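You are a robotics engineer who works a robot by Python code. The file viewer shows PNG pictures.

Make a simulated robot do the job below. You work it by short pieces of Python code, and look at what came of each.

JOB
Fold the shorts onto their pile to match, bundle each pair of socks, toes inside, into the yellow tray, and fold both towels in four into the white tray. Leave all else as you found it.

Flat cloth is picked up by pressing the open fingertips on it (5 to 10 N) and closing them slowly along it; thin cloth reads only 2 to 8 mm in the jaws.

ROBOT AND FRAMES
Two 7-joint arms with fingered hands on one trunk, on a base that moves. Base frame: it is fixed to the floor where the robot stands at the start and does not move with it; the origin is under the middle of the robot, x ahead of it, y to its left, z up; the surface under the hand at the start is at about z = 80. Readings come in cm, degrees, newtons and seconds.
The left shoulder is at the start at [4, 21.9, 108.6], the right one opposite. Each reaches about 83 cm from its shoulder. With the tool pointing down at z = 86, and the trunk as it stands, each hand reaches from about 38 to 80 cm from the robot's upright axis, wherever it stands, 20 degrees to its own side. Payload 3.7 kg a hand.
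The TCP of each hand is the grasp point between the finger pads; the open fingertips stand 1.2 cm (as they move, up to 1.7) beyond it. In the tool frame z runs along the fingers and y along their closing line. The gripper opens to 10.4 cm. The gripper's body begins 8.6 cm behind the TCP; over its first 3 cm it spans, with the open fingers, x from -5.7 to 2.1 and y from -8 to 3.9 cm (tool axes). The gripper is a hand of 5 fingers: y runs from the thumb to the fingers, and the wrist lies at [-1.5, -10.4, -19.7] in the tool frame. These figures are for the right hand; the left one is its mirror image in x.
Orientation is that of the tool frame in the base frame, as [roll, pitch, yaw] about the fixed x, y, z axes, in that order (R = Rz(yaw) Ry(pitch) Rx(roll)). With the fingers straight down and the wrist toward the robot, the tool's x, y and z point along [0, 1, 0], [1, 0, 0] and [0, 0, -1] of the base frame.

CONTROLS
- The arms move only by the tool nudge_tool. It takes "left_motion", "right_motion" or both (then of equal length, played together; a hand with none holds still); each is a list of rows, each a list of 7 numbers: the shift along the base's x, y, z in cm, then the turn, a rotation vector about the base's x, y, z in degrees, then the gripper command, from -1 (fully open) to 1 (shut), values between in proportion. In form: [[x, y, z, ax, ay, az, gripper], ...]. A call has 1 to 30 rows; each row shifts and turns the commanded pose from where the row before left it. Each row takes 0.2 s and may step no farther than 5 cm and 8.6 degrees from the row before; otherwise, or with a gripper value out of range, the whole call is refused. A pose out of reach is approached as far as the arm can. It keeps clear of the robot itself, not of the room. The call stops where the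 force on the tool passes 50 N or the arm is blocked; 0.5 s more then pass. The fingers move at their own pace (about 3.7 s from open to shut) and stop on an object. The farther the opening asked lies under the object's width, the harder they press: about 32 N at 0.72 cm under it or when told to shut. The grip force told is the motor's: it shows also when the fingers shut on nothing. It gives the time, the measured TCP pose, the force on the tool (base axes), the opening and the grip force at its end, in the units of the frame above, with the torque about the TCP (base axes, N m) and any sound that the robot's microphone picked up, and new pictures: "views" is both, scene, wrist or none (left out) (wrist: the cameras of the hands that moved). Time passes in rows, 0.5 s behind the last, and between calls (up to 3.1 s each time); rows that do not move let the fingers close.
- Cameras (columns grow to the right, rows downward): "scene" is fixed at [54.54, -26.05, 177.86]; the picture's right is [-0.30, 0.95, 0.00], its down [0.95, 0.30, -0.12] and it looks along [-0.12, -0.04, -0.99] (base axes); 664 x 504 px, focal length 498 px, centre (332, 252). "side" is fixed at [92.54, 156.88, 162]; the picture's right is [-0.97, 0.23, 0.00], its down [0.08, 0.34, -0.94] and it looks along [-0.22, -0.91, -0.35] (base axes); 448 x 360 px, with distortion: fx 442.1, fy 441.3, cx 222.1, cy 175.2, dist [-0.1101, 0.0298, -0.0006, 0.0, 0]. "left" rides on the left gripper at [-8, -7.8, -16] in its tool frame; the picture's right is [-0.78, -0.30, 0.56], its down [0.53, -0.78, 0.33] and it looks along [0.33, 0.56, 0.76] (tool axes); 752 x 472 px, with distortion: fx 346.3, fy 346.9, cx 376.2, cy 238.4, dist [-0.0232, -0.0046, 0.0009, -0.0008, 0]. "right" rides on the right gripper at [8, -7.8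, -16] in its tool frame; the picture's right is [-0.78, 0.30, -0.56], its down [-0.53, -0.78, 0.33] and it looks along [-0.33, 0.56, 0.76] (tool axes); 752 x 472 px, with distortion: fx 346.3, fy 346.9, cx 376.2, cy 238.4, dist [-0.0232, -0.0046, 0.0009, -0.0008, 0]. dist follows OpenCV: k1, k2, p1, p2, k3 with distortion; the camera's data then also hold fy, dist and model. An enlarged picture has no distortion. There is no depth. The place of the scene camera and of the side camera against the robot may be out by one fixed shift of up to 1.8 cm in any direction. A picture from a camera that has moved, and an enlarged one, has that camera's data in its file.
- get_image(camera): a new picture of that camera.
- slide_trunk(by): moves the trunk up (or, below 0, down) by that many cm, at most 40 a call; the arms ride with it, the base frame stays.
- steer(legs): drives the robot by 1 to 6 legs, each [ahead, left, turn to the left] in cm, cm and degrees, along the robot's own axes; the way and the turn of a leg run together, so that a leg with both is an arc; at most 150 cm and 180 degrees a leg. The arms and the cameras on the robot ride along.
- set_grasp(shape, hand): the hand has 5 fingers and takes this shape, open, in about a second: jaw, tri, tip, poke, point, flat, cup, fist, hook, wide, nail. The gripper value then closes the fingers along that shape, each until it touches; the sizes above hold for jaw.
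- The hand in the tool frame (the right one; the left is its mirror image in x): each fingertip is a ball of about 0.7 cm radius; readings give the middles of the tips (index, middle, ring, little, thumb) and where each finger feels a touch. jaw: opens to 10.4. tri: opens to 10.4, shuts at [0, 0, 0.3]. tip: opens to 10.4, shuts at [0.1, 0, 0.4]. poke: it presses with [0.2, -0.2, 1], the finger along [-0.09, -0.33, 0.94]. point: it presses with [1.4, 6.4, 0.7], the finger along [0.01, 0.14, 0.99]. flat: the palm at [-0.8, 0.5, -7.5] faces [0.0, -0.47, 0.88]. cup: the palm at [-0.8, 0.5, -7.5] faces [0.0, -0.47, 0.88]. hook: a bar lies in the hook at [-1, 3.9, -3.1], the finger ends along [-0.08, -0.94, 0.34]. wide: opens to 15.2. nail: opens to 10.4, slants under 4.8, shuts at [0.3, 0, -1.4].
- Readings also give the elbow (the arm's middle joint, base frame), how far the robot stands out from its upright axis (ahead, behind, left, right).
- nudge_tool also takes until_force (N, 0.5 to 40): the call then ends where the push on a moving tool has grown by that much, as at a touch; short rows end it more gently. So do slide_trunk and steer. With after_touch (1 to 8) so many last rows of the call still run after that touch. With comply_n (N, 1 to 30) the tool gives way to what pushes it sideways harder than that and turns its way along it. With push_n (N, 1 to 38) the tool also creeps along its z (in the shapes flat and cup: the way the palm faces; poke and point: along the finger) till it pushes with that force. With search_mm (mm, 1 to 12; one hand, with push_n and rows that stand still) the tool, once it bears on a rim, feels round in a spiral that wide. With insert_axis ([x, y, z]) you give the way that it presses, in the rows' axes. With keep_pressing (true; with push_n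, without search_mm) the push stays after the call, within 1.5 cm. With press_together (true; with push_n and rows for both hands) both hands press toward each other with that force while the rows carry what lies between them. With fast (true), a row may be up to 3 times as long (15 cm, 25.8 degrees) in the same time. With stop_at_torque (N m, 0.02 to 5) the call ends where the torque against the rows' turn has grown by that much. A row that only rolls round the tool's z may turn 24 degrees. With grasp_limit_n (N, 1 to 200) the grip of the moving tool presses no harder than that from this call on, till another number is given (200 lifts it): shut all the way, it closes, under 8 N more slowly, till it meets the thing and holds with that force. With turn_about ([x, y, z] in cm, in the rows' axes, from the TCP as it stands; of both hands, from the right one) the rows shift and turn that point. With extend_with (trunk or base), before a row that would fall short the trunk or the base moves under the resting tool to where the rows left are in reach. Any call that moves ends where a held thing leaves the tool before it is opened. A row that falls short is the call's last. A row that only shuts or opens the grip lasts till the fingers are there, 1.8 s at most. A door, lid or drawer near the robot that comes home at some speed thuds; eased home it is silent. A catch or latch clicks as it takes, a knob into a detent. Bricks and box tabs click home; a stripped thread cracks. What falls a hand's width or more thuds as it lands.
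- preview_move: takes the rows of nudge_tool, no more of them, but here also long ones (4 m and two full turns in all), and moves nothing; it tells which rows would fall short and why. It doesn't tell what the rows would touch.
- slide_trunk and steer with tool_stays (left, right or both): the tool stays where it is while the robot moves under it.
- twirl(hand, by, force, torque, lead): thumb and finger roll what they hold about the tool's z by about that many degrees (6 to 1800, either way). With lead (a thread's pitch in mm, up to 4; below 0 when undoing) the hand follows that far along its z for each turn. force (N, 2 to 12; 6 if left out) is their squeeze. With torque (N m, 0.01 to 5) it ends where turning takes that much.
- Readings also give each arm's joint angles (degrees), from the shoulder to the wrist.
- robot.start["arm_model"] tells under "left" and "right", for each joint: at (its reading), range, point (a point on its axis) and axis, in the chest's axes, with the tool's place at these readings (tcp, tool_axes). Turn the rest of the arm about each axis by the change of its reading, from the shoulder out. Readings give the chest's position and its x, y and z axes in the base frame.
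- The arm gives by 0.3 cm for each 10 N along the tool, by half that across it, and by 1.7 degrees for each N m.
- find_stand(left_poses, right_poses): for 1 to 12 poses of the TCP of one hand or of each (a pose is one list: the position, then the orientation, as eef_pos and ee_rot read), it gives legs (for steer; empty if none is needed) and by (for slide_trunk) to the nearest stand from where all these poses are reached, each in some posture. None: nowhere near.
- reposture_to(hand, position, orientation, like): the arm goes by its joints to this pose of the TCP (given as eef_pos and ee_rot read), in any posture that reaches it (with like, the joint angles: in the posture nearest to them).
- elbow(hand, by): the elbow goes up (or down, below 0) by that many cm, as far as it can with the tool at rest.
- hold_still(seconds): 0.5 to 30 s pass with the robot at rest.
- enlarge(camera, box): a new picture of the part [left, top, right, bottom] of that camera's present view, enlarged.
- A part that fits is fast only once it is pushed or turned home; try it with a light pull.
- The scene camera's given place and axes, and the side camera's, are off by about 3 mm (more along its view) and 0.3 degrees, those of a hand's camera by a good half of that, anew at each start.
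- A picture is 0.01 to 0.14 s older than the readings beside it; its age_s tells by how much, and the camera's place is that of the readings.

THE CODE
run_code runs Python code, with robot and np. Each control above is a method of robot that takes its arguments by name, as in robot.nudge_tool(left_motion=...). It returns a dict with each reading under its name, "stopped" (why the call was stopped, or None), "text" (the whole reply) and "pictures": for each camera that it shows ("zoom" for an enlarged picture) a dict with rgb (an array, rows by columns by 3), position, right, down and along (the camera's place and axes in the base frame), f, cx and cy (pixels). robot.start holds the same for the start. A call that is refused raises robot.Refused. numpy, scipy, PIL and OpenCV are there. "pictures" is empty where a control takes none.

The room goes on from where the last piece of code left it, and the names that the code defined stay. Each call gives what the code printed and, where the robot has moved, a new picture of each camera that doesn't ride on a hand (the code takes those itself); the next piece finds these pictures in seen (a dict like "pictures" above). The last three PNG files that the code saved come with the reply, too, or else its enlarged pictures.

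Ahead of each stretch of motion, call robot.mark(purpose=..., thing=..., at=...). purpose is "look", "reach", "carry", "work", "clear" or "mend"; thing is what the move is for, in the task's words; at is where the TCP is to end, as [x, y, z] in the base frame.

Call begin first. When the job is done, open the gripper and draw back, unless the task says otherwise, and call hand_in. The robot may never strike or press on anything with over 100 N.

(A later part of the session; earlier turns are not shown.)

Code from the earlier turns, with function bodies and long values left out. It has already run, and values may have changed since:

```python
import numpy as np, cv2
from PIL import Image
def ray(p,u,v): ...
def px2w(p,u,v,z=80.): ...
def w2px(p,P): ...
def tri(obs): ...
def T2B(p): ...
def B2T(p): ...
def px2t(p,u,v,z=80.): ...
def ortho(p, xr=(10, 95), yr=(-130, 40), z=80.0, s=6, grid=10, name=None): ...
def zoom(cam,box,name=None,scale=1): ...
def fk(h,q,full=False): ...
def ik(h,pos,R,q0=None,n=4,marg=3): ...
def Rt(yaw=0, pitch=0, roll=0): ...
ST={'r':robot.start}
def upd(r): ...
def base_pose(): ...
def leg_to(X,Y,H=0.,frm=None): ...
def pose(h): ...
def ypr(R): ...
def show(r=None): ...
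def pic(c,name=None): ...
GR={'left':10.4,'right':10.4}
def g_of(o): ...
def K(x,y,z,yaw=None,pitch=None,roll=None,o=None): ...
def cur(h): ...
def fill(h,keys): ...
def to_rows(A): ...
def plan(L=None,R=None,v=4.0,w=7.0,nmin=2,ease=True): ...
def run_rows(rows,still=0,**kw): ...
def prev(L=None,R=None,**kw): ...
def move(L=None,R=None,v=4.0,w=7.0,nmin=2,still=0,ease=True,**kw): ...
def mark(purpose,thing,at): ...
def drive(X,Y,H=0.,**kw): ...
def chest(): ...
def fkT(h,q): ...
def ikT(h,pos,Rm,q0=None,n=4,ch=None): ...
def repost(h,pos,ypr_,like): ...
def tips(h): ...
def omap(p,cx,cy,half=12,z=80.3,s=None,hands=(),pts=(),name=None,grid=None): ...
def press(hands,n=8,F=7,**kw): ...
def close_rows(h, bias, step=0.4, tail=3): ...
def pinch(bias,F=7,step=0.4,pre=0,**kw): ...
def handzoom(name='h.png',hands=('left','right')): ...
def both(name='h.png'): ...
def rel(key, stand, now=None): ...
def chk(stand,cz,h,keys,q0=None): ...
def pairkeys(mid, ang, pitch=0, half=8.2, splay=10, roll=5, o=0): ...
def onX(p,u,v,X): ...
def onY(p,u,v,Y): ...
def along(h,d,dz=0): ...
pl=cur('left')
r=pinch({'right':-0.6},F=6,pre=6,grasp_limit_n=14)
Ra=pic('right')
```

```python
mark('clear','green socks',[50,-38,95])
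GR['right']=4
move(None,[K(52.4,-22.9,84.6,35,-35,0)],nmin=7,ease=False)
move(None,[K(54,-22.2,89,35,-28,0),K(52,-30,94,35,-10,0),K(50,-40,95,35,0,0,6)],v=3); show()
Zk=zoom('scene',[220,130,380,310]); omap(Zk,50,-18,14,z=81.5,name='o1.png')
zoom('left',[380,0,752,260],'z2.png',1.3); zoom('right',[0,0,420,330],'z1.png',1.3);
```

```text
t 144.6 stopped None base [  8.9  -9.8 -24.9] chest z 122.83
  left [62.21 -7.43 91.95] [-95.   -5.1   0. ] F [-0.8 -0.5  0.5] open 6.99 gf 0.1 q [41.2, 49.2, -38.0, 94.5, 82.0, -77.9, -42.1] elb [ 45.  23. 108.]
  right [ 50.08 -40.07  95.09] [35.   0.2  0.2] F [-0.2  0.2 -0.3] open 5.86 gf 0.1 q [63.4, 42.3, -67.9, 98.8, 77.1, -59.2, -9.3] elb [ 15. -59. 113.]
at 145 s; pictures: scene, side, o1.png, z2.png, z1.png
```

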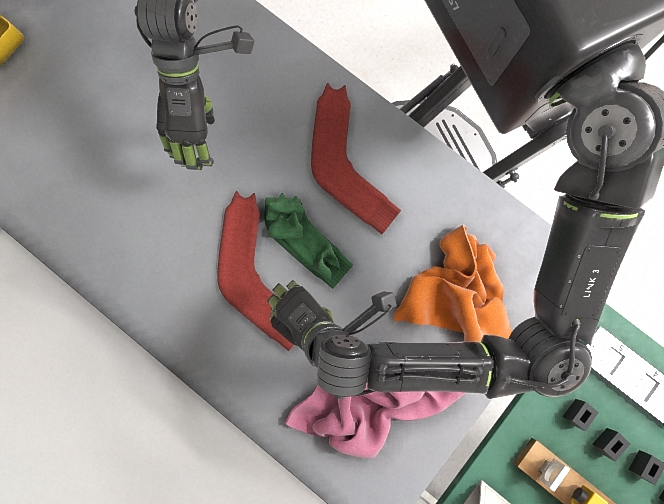

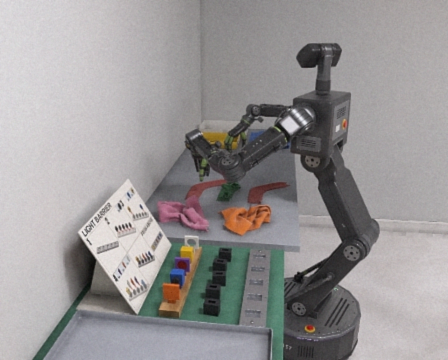

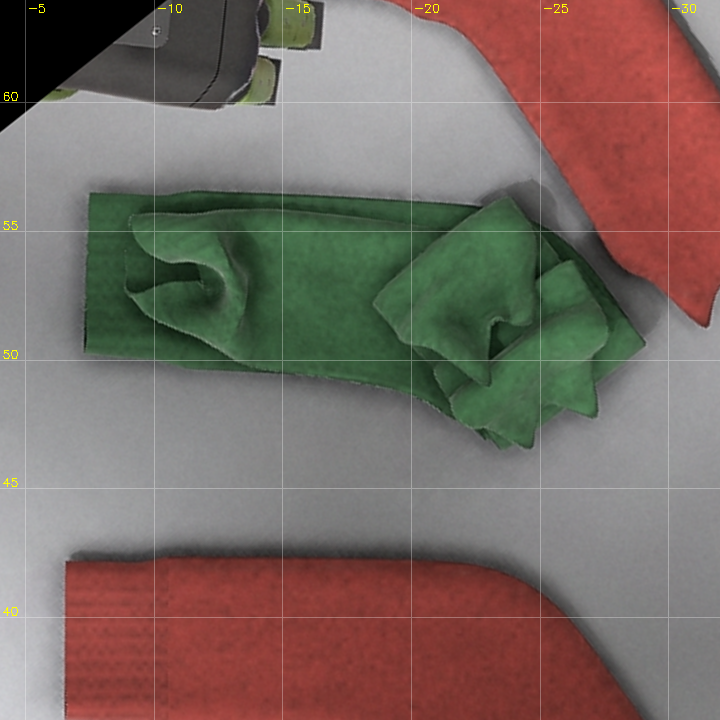

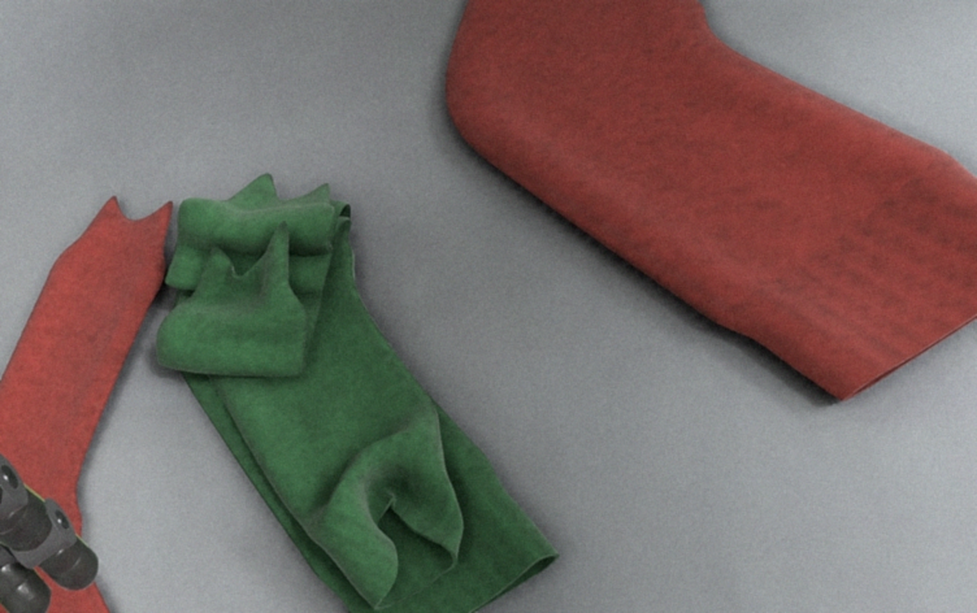

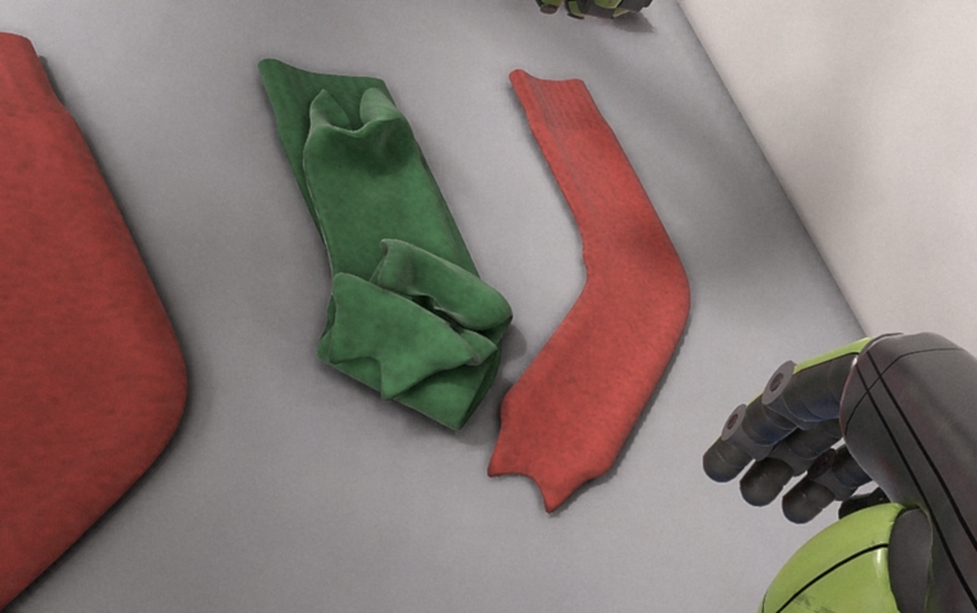

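```python
def FT(O,yaw,F,T,roll=0,o=None):
    # O: origin on the table, u runs from the fingers toward the thumb; F,T=(u,z) tip centres
    a=np.radians(yaw); u=-np.array([np.cos(a),np.sin(a)])
    F=np.array(F,float); T=np.array(T,float); d=F-T; L=np.linalg.norm(d)
    pitch=np.degrees(np.arcsin(d[1]/L)); m=(F+T)/2
    p=np.r_[np.array(O[:2])+u*m[0],m[1]]-0.3*Rt(yaw,pitch,roll)[:,2]
    return K(*p,yaw,pitch,roll,L-1.4 if o is None else o)
O=(48.1,-25.05); Z0=80.15
k_app=FT(O,-141,(-1.7,Z0+5.5),(5.6,Z0+8)); k_dn=FT(O,-141,(-1.5,Z0+0.85),(5.5,Z0+3.4))
k_s1=FT(O,-141,(1.0,Z0+0.8),(5.5,Z0+3.1)); k_s2=FT(O,-141,(3.3,Z0+0.95),(5.5,Z0+3.0))
for k in (k_app,k_dn,k_s1,k_s2): print(np.round(k,1))
prev([K(56,-16,90,-120,-12,0,6.5),k_app,k_dn,k_s1,k_s2],None,v=3)
mark('reach','green socks',k_dn[:3])
move([K(56,-16,90,-120,-12,0,6.5),k_app,k_dn],None,v=2.5); show(); print(tips('left').round(1))
zoom('left',[200,120,560,440],'z2.png',1.3); zoom('right',[50,0,350,260],'z1.png',1.3);
```

```text
[  49.5  -23.9   87.2 -141.   -18.9    0.     6.3]
[  49.6  -23.9   82.6 -141.   -20.     0.     6.1]
[  50.5  -23.1   82.4 -141.   -27.1    0.     3.7]
[  51.4  -22.4   82.3 -141.   -43.     0.     1.6]
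14 rows: every row is in reach
left fingertips at the last pose, as now bent (base frame): [[36.9, -39.7, 79.3], [37.5, -41.3, 79.3], [37.7, -43.0, 79.5], [37.2, -44.6, 80.4], [43.0, -38.3, 85.1]]
t 148.2 stopped None base [  8.9  -9.8 -24.9] chest z 122.84
  left [ 49.48 -23.8   82.66] [-1.411e+02 -1.980e+01 -1.000e-01] F [-0.5 -0.5  0.6] open 6.03 gf 0.0 q [49.2, 18.0, -64.4, 85.2, 65.5, -86.5, -59.7] elb [ 47.   6. 103.]
  right [ 49.97 -40.15  95.1 ] [35.   0.3  0.2] F [-0.1  0.1  0.1] open 5.86 gf 0.0 q [63.4, 42.4, -68.0, 99.0, 77.0, -59.2, -9.2] elb [ 15. -59. 113.]
[[ 46.5 -25.4  81. ]
 [ 47.5 -26.8  81. ]
 [ 48.4 -28.3  81.4]
 [ 48.9 -29.7  82.4]
 [ 52.3 -21.5  83.7]]
at 148 s; pictures: scene, side, z2.png, z1.png
```

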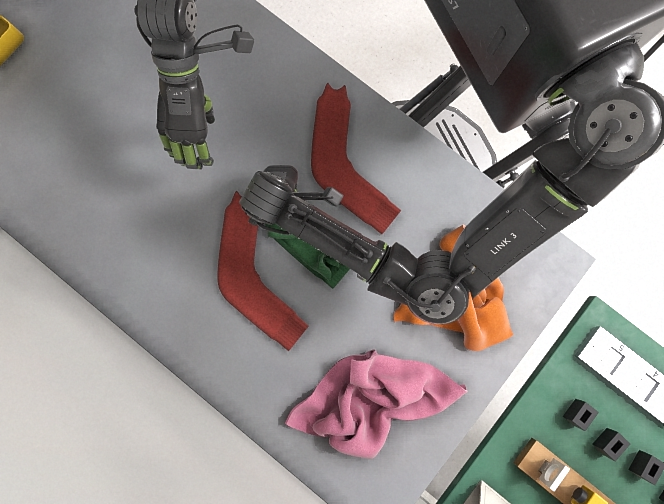

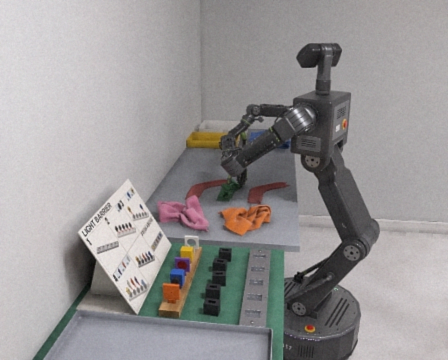

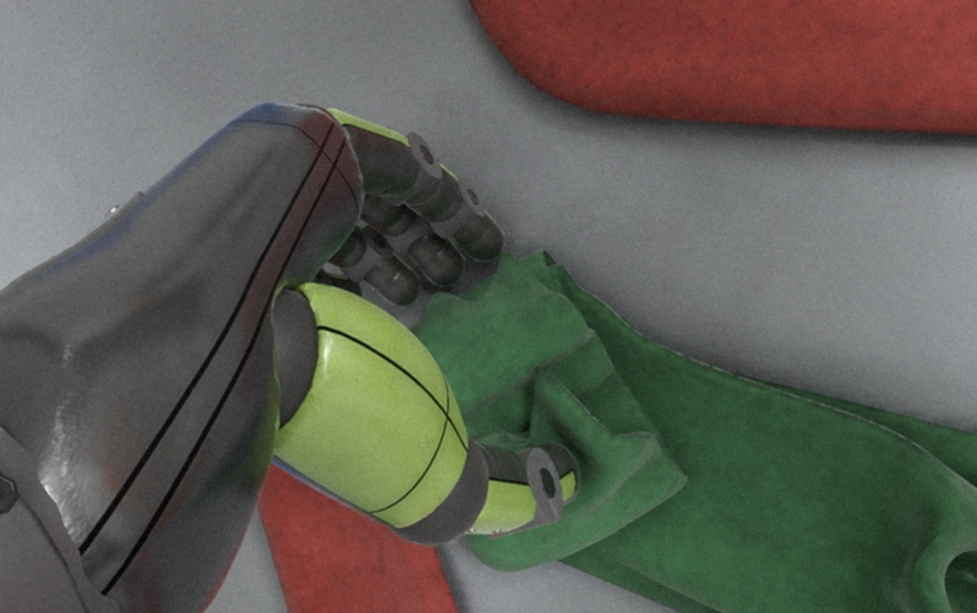

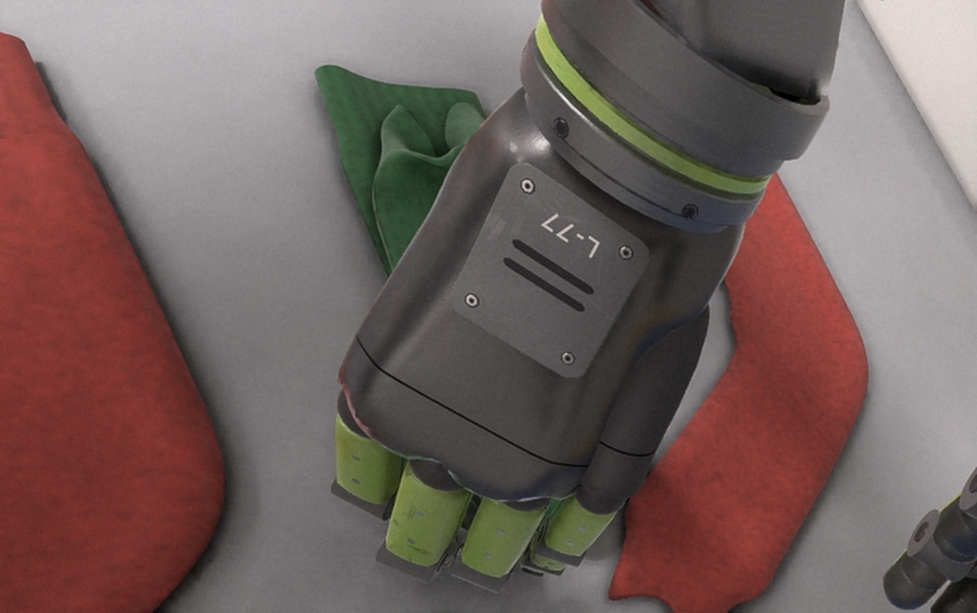

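```python
ks=[FT(O,-141,(-1.0,Z0+0.8),(5.6,Z0+2.6)),FT(O,-141,(1.2,Z0+0.8),(5.6,Z0+2.5)),FT(O,-141,(3.3,Z0+0.95),(5.6,Z0+2.6))]
for k in ks: print(np.round(k,1))
mark('work','green socks',ks[-1][:3])
move(ks,None,v=0.25,w=2.0,ease=False,grasp_limit_n=12); show(); print(tips('left').round(1))
zoom('left',[200,120,560,440],'z2.png',1.3); zoom('side',[205,160,255,205],'z1.png',2);
```

```text
[  49.8  -23.7   82.1 -141.   -15.3    0.     5.4]
[  50.7  -23.    82.1 -141.   -21.1    0.     3.3]
[  51.4  -22.4   82.2 -141.   -35.7    0.     1.4]
t 151.7 stopped None base [  8.9  -9.8 -24.9] chest z 122.84
  left [ 51.43 -22.44  82.23] [-140.8  -35.8    0. ] F [-1.4 -0.9  0.7] open 1.54 gf 0.0 q [52.4, 15.2, -71.7, 85.0, 54.3, -91.8, -53.0] elb [ 47.   4. 104.]
  right [ 49.98 -40.16  95.09] [35.   0.3  0.2] F [-0.1  0.1 -0.2] open 5.86 gf 0.0 q [63.4, 42.4, -68.0, 99.0, 77.0, -59.2, -9.2] elb [ 15. -59. 113.]
[[ 50.4 -22.5  81.3]
 [ 51.4 -24.   81. ]
 [ 52.4 -25.3  81.5]
 [ 52.6 -26.9  82.3]
 [ 52.3 -21.8  82.8]]
at 152 s; pictures: scene, side, z2.png, z1.png
```

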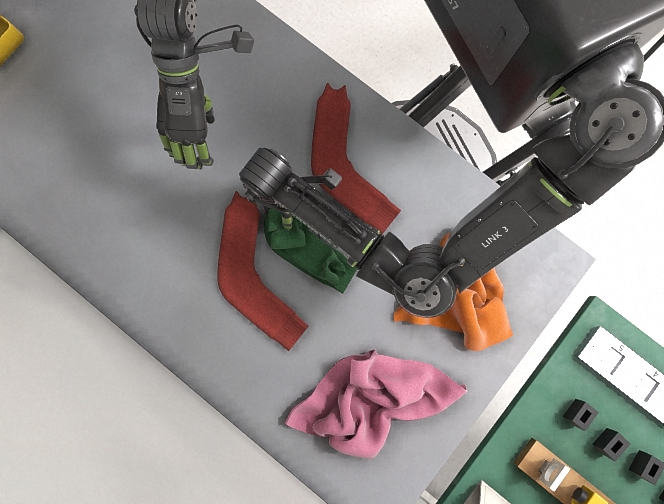

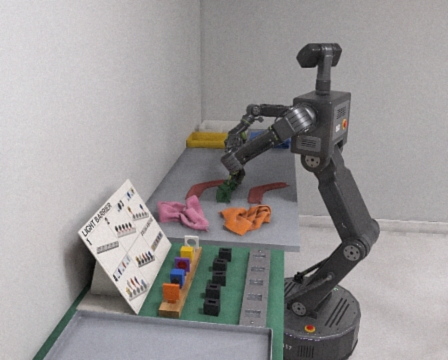

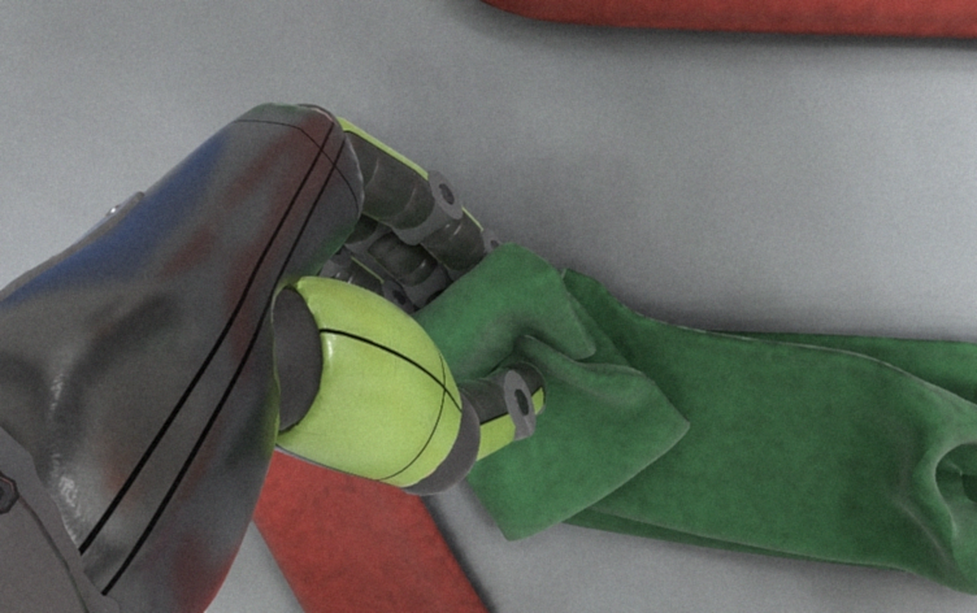

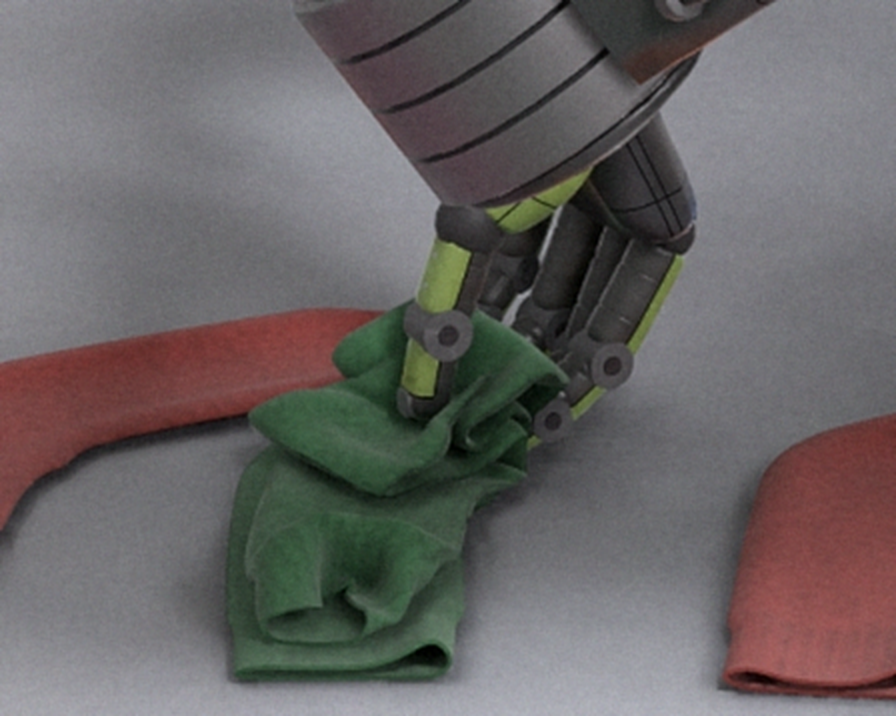

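```python
r=run_rows({'left':[[0,0,0,0,0,0,1.0]]},grasp_limit_n=12); show()
Zk=zoom('scene',[220,130,380,310]); omap(Zk,52,-16,14,z=81.5,name='o1.png',hands=['left'])
zoom('left',[200,120,560,440],'z2.png',1.3); zoom('side',[205,160,255,205],'z1.png',2);
```

```text
t 153.2 stopped None base [  8.9  -9.8 -24.9] chest z 122.84
  left [ 51.42 -22.44  82.23] [-140.8  -35.8    0. ] F [-1.1 -0.7  0.9] open 0.0 gf 11.8 q [52.4, 15.2, -71.7, 85.0, 54.3, -91.7, -52.9] elb [ 47.   4. 104.]
  right [ 49.98 -40.16  95.09] [35.   0.3  0.3] F [-0.2  0.  -0.2] open 5.86 gf 0.1 q [63.4, 42.4, -68.0, 99.0, 77.0, -59.2, -9.2] elb [ 15. -59. 113.]
at 153 s; pictures: scene, side, o1.png, z2.png, z1.png
```

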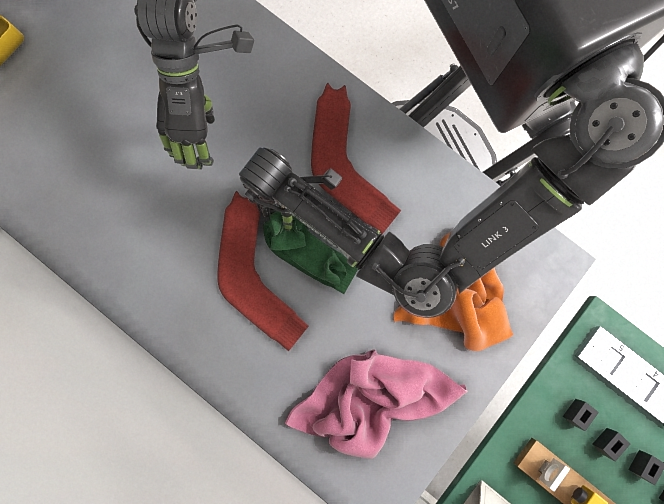

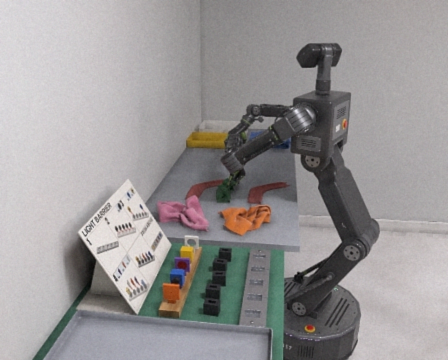

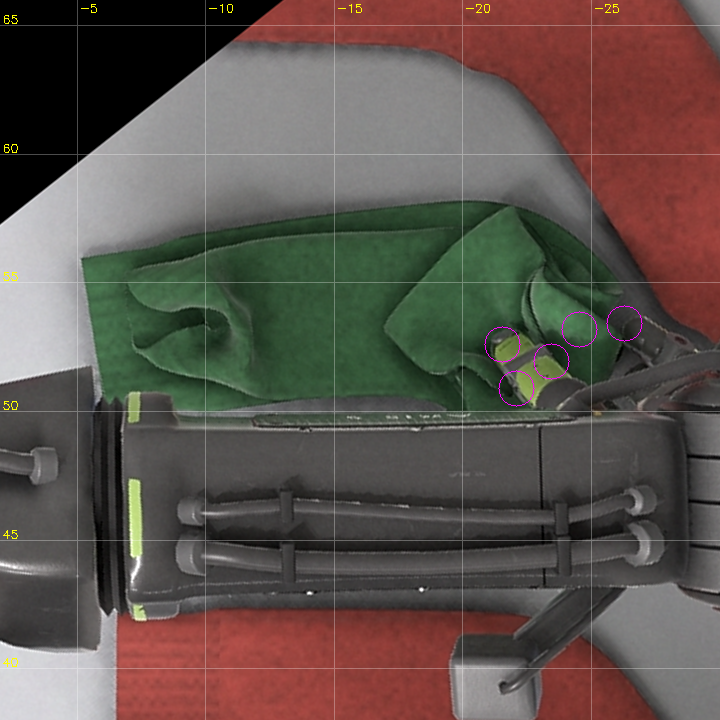

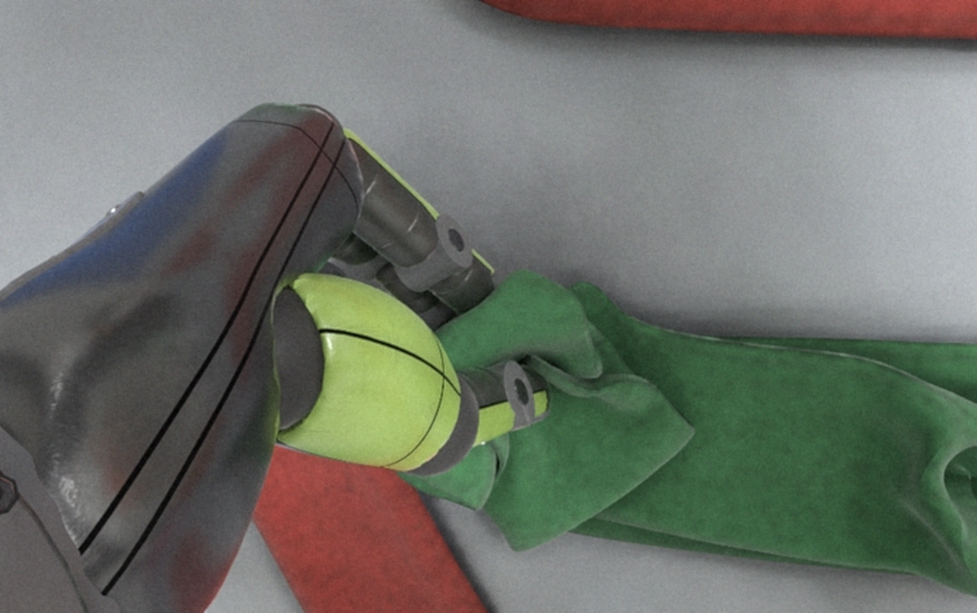

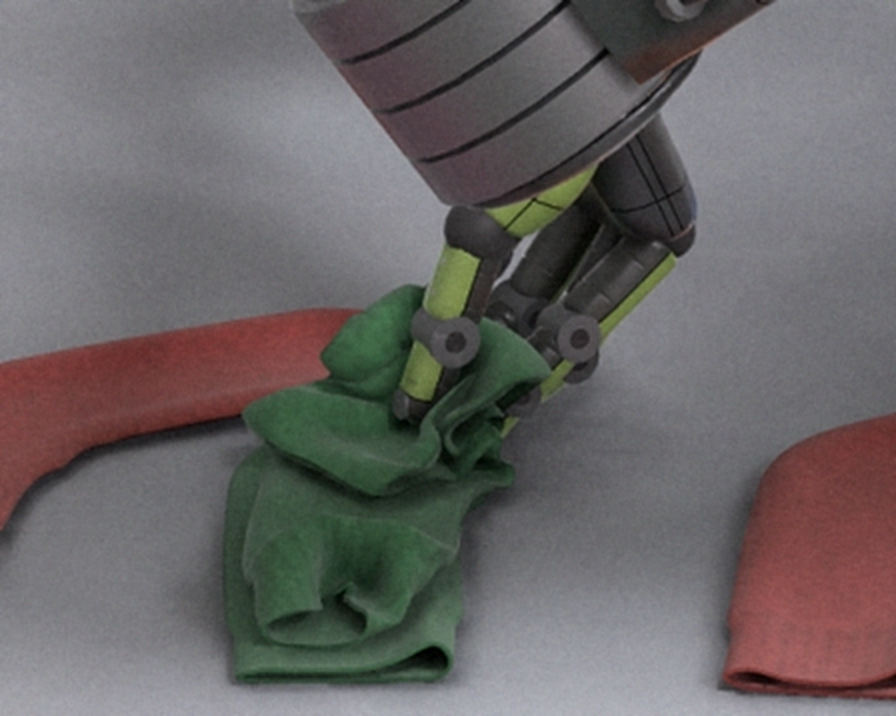

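```python
print(ST['r']['left_fingertips'],tips('left').round(1)); print(ST['r']['text'][:900])
zoom('left',[340,220,480,360],'z2.png',1.6); zoom('side',[218,176,246,200],'z1.png',2.3); zoom('scene',[255,190,325,260],'z3.png',1.5);
```

```text
[[-0.61, 0.51, 0.44], [1.11, 0.58, 0.45], [2.73, 0.0, 0.08], [4.23, 0.28, -1.13], [0.03, -1.46, 0.53]] [[ 50.9 -22.1  81.6]
 [ 52.  -23.4  81.5]
 [ 53.2 -24.5  82.2]
 [ 53.4 -26.3  83. ]
 [ 52.6 -21.5  82.7]]
t: 153.2
left_eef_pos: [39.89, -39.45, 82.23]
left_ee_rot: [-144.2, 0.0, -71.9]
left_contact_force: [-1.3, -0.3, 0.9]
left_mean force: [-1.43, -0.35, 0.89]
left_torque: [-0.04, -0.13, 0.02]
left_opening: 0.0
left_gripper_force: 11.8
left_shape: jaw
left_fingertips: [[-0.61, 0.51, 0.44], [1.11, 0.58, 0.45], [2.73, 0.0, 0.08], [4.23, 0.28, -1.13], [0.03, -1.46, 0.53]]
left_joint angles: [52.4, 15.2, -71.7, 85.0, 54.3, -91.7, -52.9]
left_elbow: [45.31, -13.3, 104.4]
right_eef_pos: [32.17, -55.46, 95.09]
right_ee_rot: [179.7, -0.3, 103.9]
right_contact_force: [-0.2, 0.1, -0.2]
right_mean force: [-0.11, 0.09, -0.21]
right_torque: [-0.02, -0.04, -0.01]
right_opening: 5.86
right_gripper_force: 0.1
right_shape: jaw
right_fingertips: [[0.63, 3.68, 0.32], [-1.04, 3.68, 0.33], [-2.81, 3.87, -0.08], [-4.32, 3.9, -1.19], [-0.01, -3.84, 0.27]]
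right_joint angles: [63.4, 42.4, -68.0, 99.0, 77.0, -59.2,
at 153 s; pictures: z2.png, z1.png, z3.png
```

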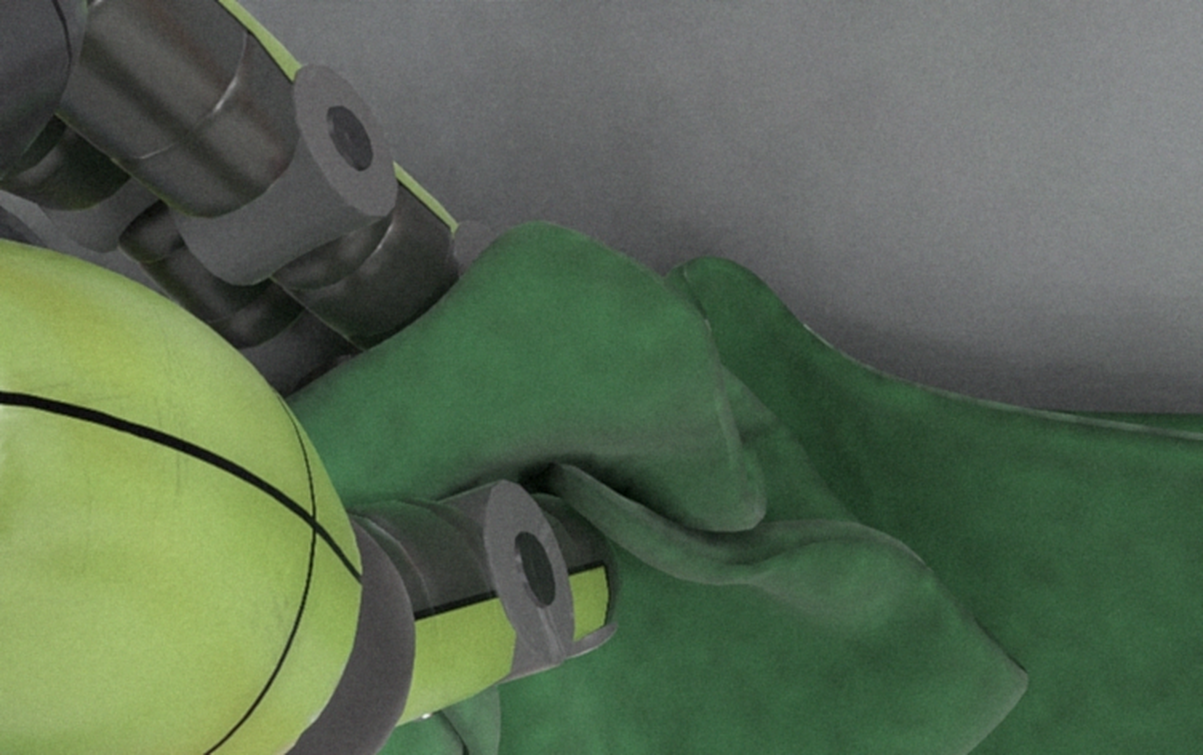

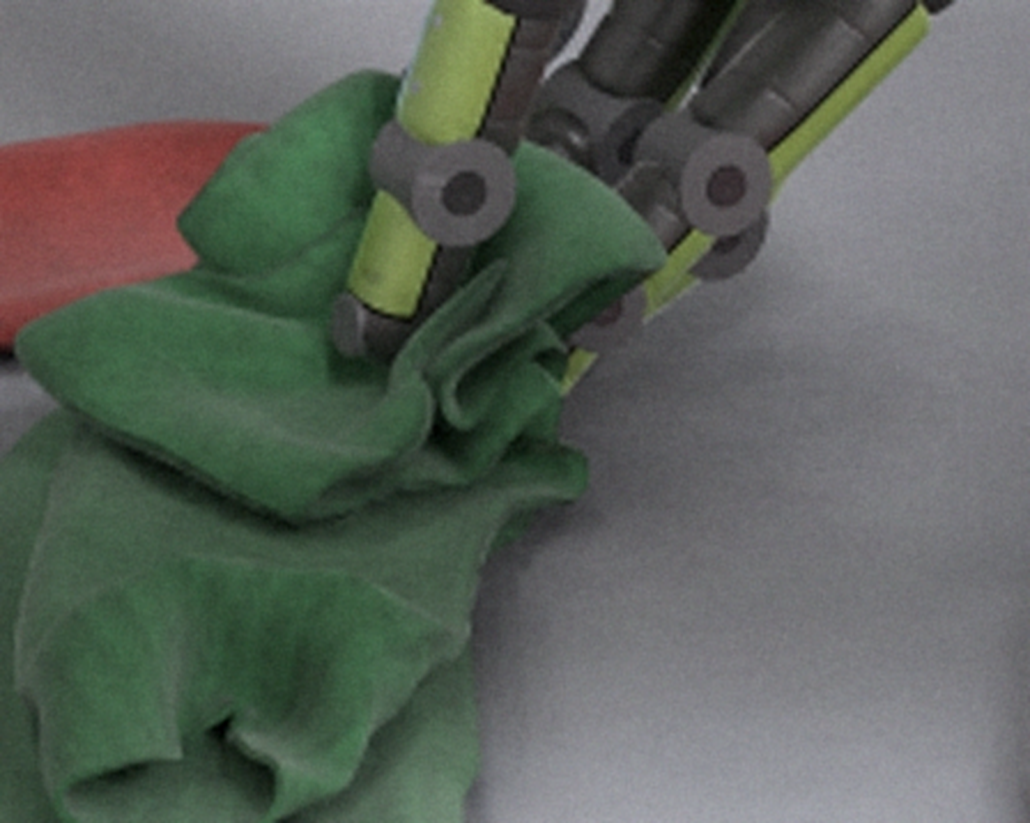

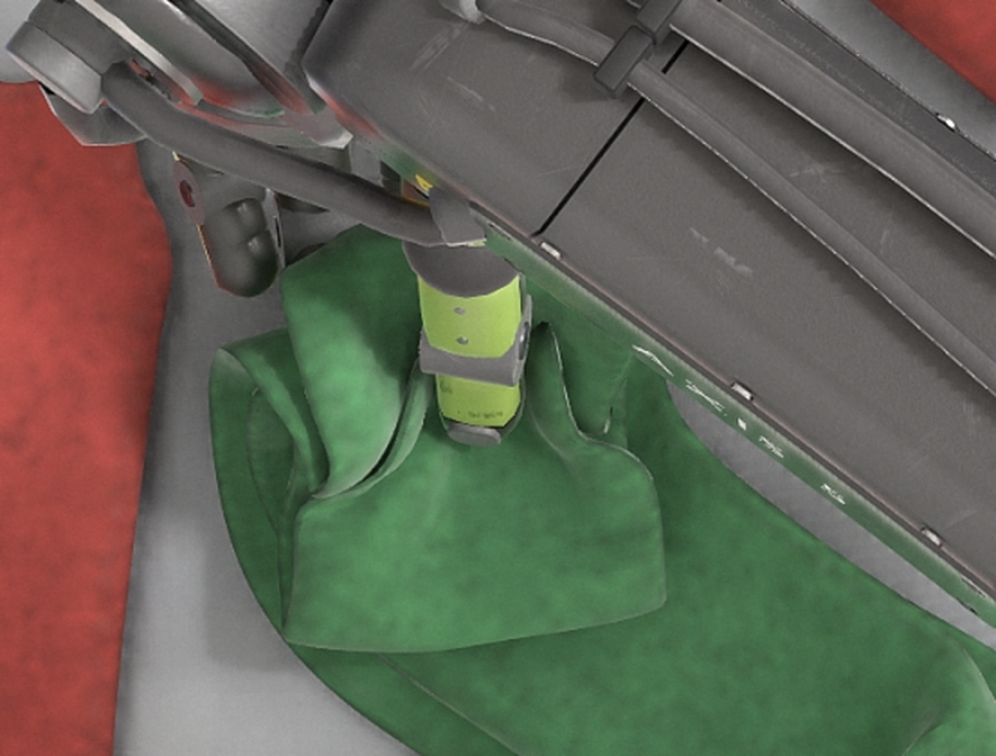

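```python
ks=[K(51.7,-22.1,83.8,-135,-15,0),K(52.6,-20.4,85.2,-122,12,0),K(53.5,-17.6,84.4,-105,40,0)]
prev(ks,None,v=1,w=6)
mark('work','green socks',ks[-1][:3])
move(ks,None,v=1,w=6); show()
zoom('left',[250,150,650,472],'z2.png',1.3); zoom('right',[50,0,350,260],'z1.png',1.3); zoom('scene',[245,180,355,290],'z3.png',1.5);
```

```text
16 rows: every row is in reach
left fingertips at the last pose, as now bent (base frame): [[42.7, -35.9, 84.3], [44.1, -36.9, 84.3], [45.9, -37.3, 84.3], [47.4, -37.6, 85.4], [44.1, -35.0, 83.0]]
t 157.4 stopped None base [  8.9  -9.8 -24.9] chest z 122.82
  left [ 53.52 -17.52  84.32] [-105.1   39.9    0.3] F [-0.6 -0.2  0.8] open 0.0 gf 12.0 q [15.8, 32.5, -23.6, 80.5, 113.9, -65.2, -90.1] elb [37. 20. 97.]
  right [ 50.   -40.05  95.09] [35.   0.2  0.2] F [-0.1 -0.  -0.1] open 5.86 gf 0.1 q [63.4, 42.3, -68.0, 98.8, 77.1, -59.2, -9.3] elb [ 15. -59. 112.]
at 158 s; pictures: scene, side, z2.png, z1.png, z3.png
```

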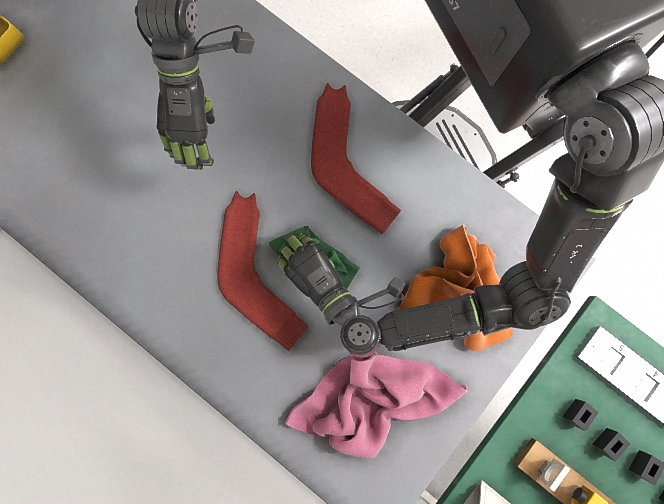

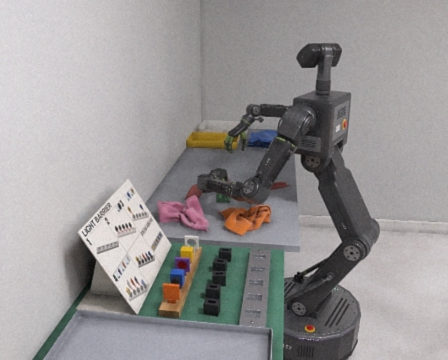

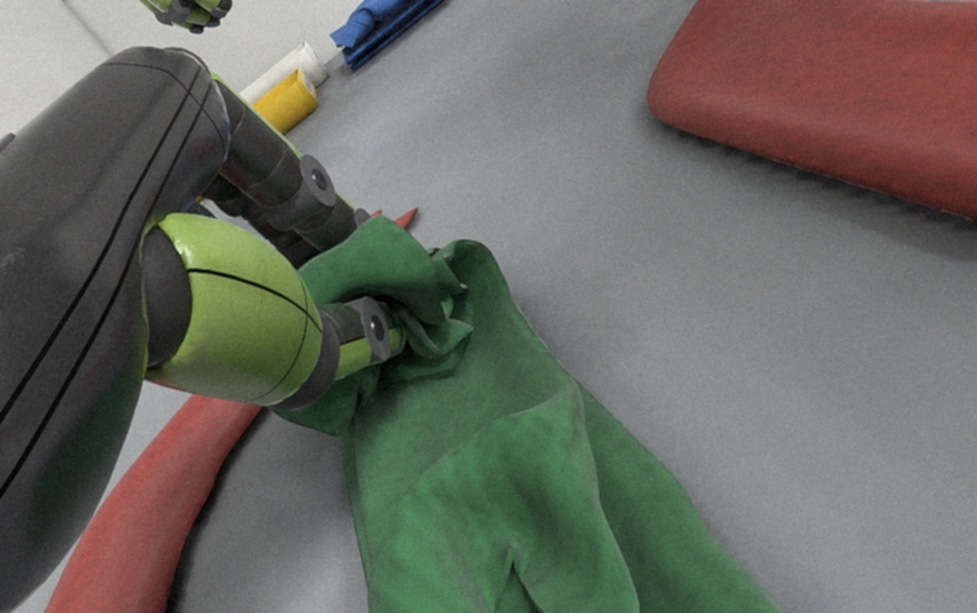

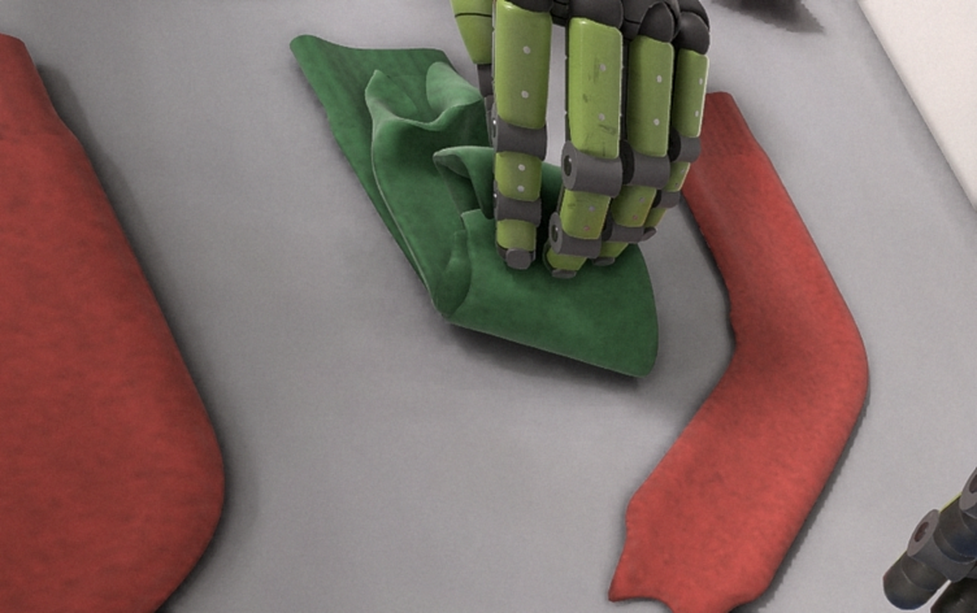

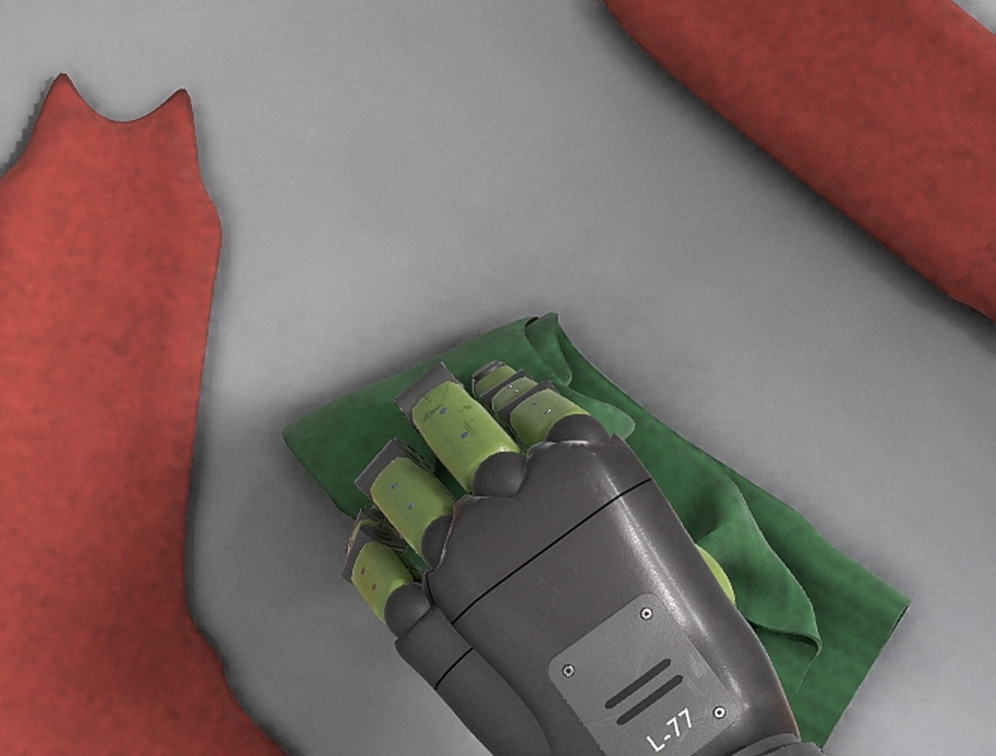

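```python
mark('clear','green socks',[54,-10,91])
GR['left']=2.6
move([K(53.6,-17.0,84.3,-105,34,0)],None,nmin=5,ease=False)
move([K(54.0,-14.3,84.6,-103,32,0,3.5),K(54.2,-11.5,88,-100,20,0,5),K(54.2,-10.5,91,-98,5,0,6.5)],None,v=1.6); show()
zoom('left',[250,100,700,472],'z2.png',1.3); Zr=zoom('right',[50,0,350,260],'z1.png',1.3)
Zk=zoom('scene',[220,130,380,310]); omap(Zk,52,-14,14,z=81.5,name='o1.png',hands=['left']);
```

```text
t 161.9 stopped None base [  8.9  -9.8 -24.9] chest z 122.88
  left [ 54.21 -10.45  90.96] [-98.1   4.7  -0.3] F [-0.8 -0.3  0.2] open 6.37 gf 0.0 q [28.3, 52.3, -34.5, 109.2, 84.6, -66.7, -39.7] elb [ 42.  26. 106.]
  right [ 50.01 -40.06  95.05] [35.   0.2  0.2] F [-0.2  0.3  0. ] open 5.86 gf 0.1 q [63.3, 42.3, -68.0, 98.8, 77.0, -59.1, -9.4] elb [ 15. -59. 112.]
at 162 s; pictures: scene, side, z2.png, z1.png, o1.png
```

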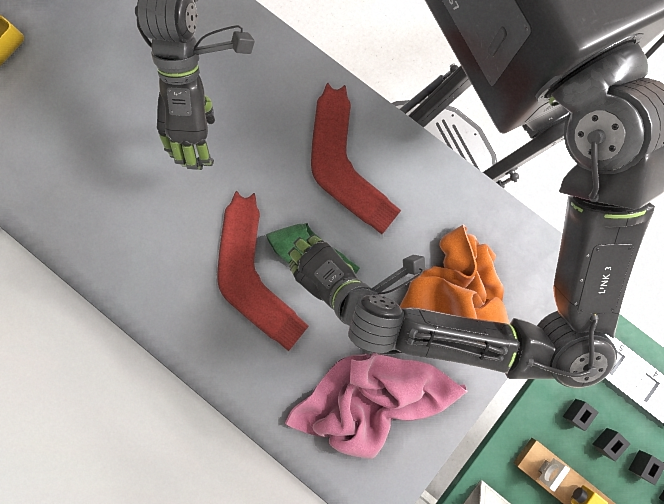

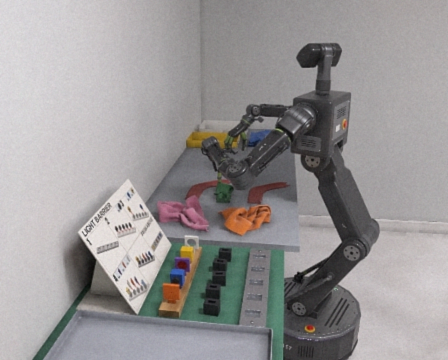

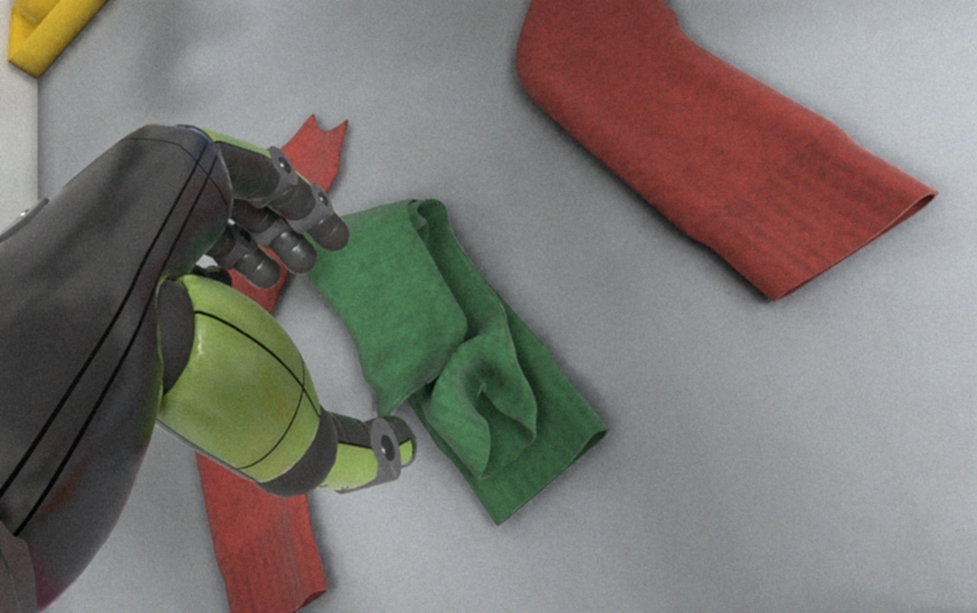

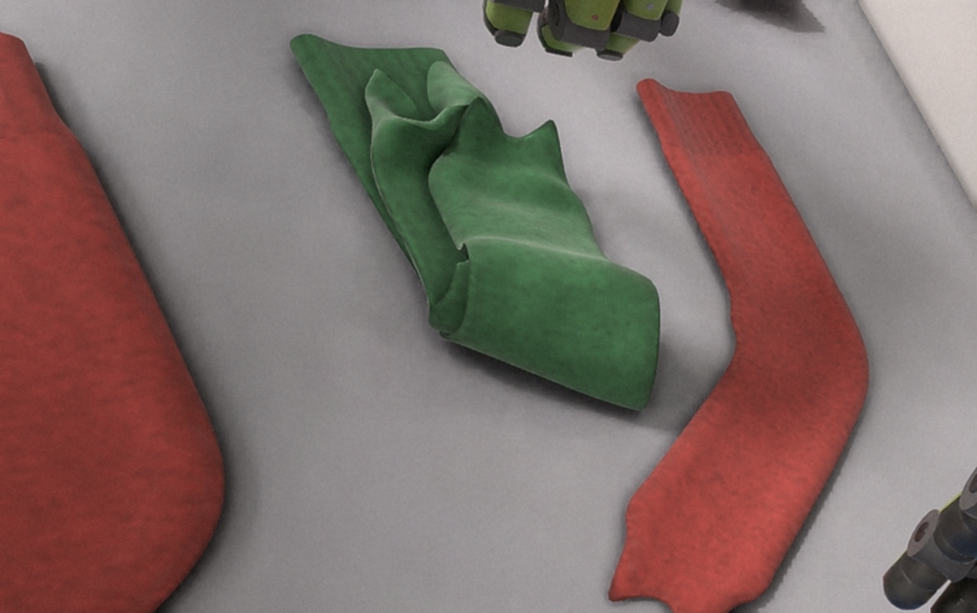

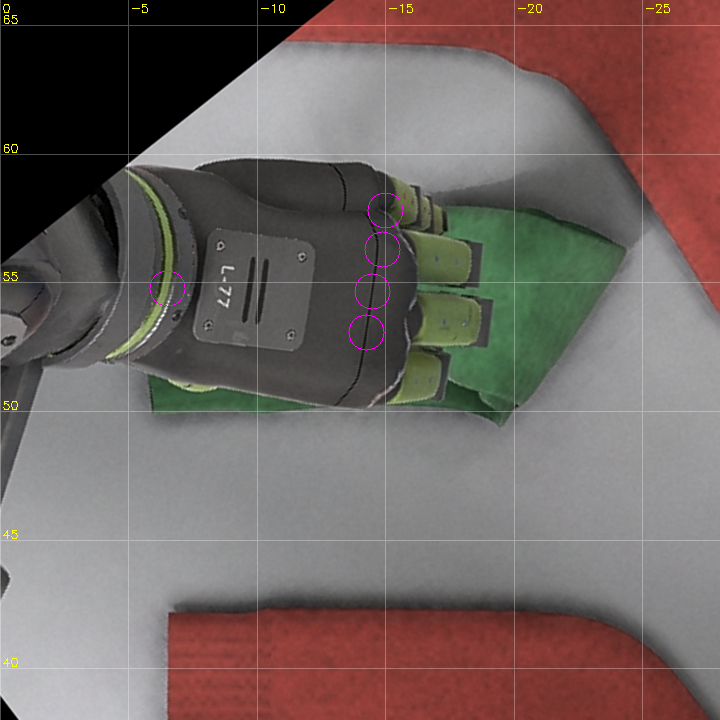

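```python
show()
La=pic('left'); Ra=pic('right'); Sd=zoom('side',[205,170,255,210],'z1.png',2.2)
a=omap(La,54,-15,11,z=82,hands=['left']); b=omap(Ra,54,-15,11,z=82)
Image.fromarray(np.hstack([a,b])).save('o1.png')
Zl=zoom('left',[370,170,560,360],'z2.png',1.6)
```

```text
t 161.9 stopped None base [  8.9  -9.8 -24.9] chest z 122.88
  left [ 54.21 -10.45  90.96] [-98.1   4.7  -0.3] F [-0.8 -0.3  0.2] open 6.37 gf 0.0 q [28.3, 52.3, -34.5, 109.2, 84.6, -66.7, -39.7] elb [ 42.  26. 106.]
  right [ 50.01 -40.06  95.05] [35.   0.2  0.2] F [-0.2  0.3  0. ] open 5.86 gf 0.1 q [63.3, 42.3, -68.0, 98.8, 77.0, -59.1, -9.4] elb [ 15. -59. 112.]
at 162 s; pictures: z1.png, o1.png, z2.png
```

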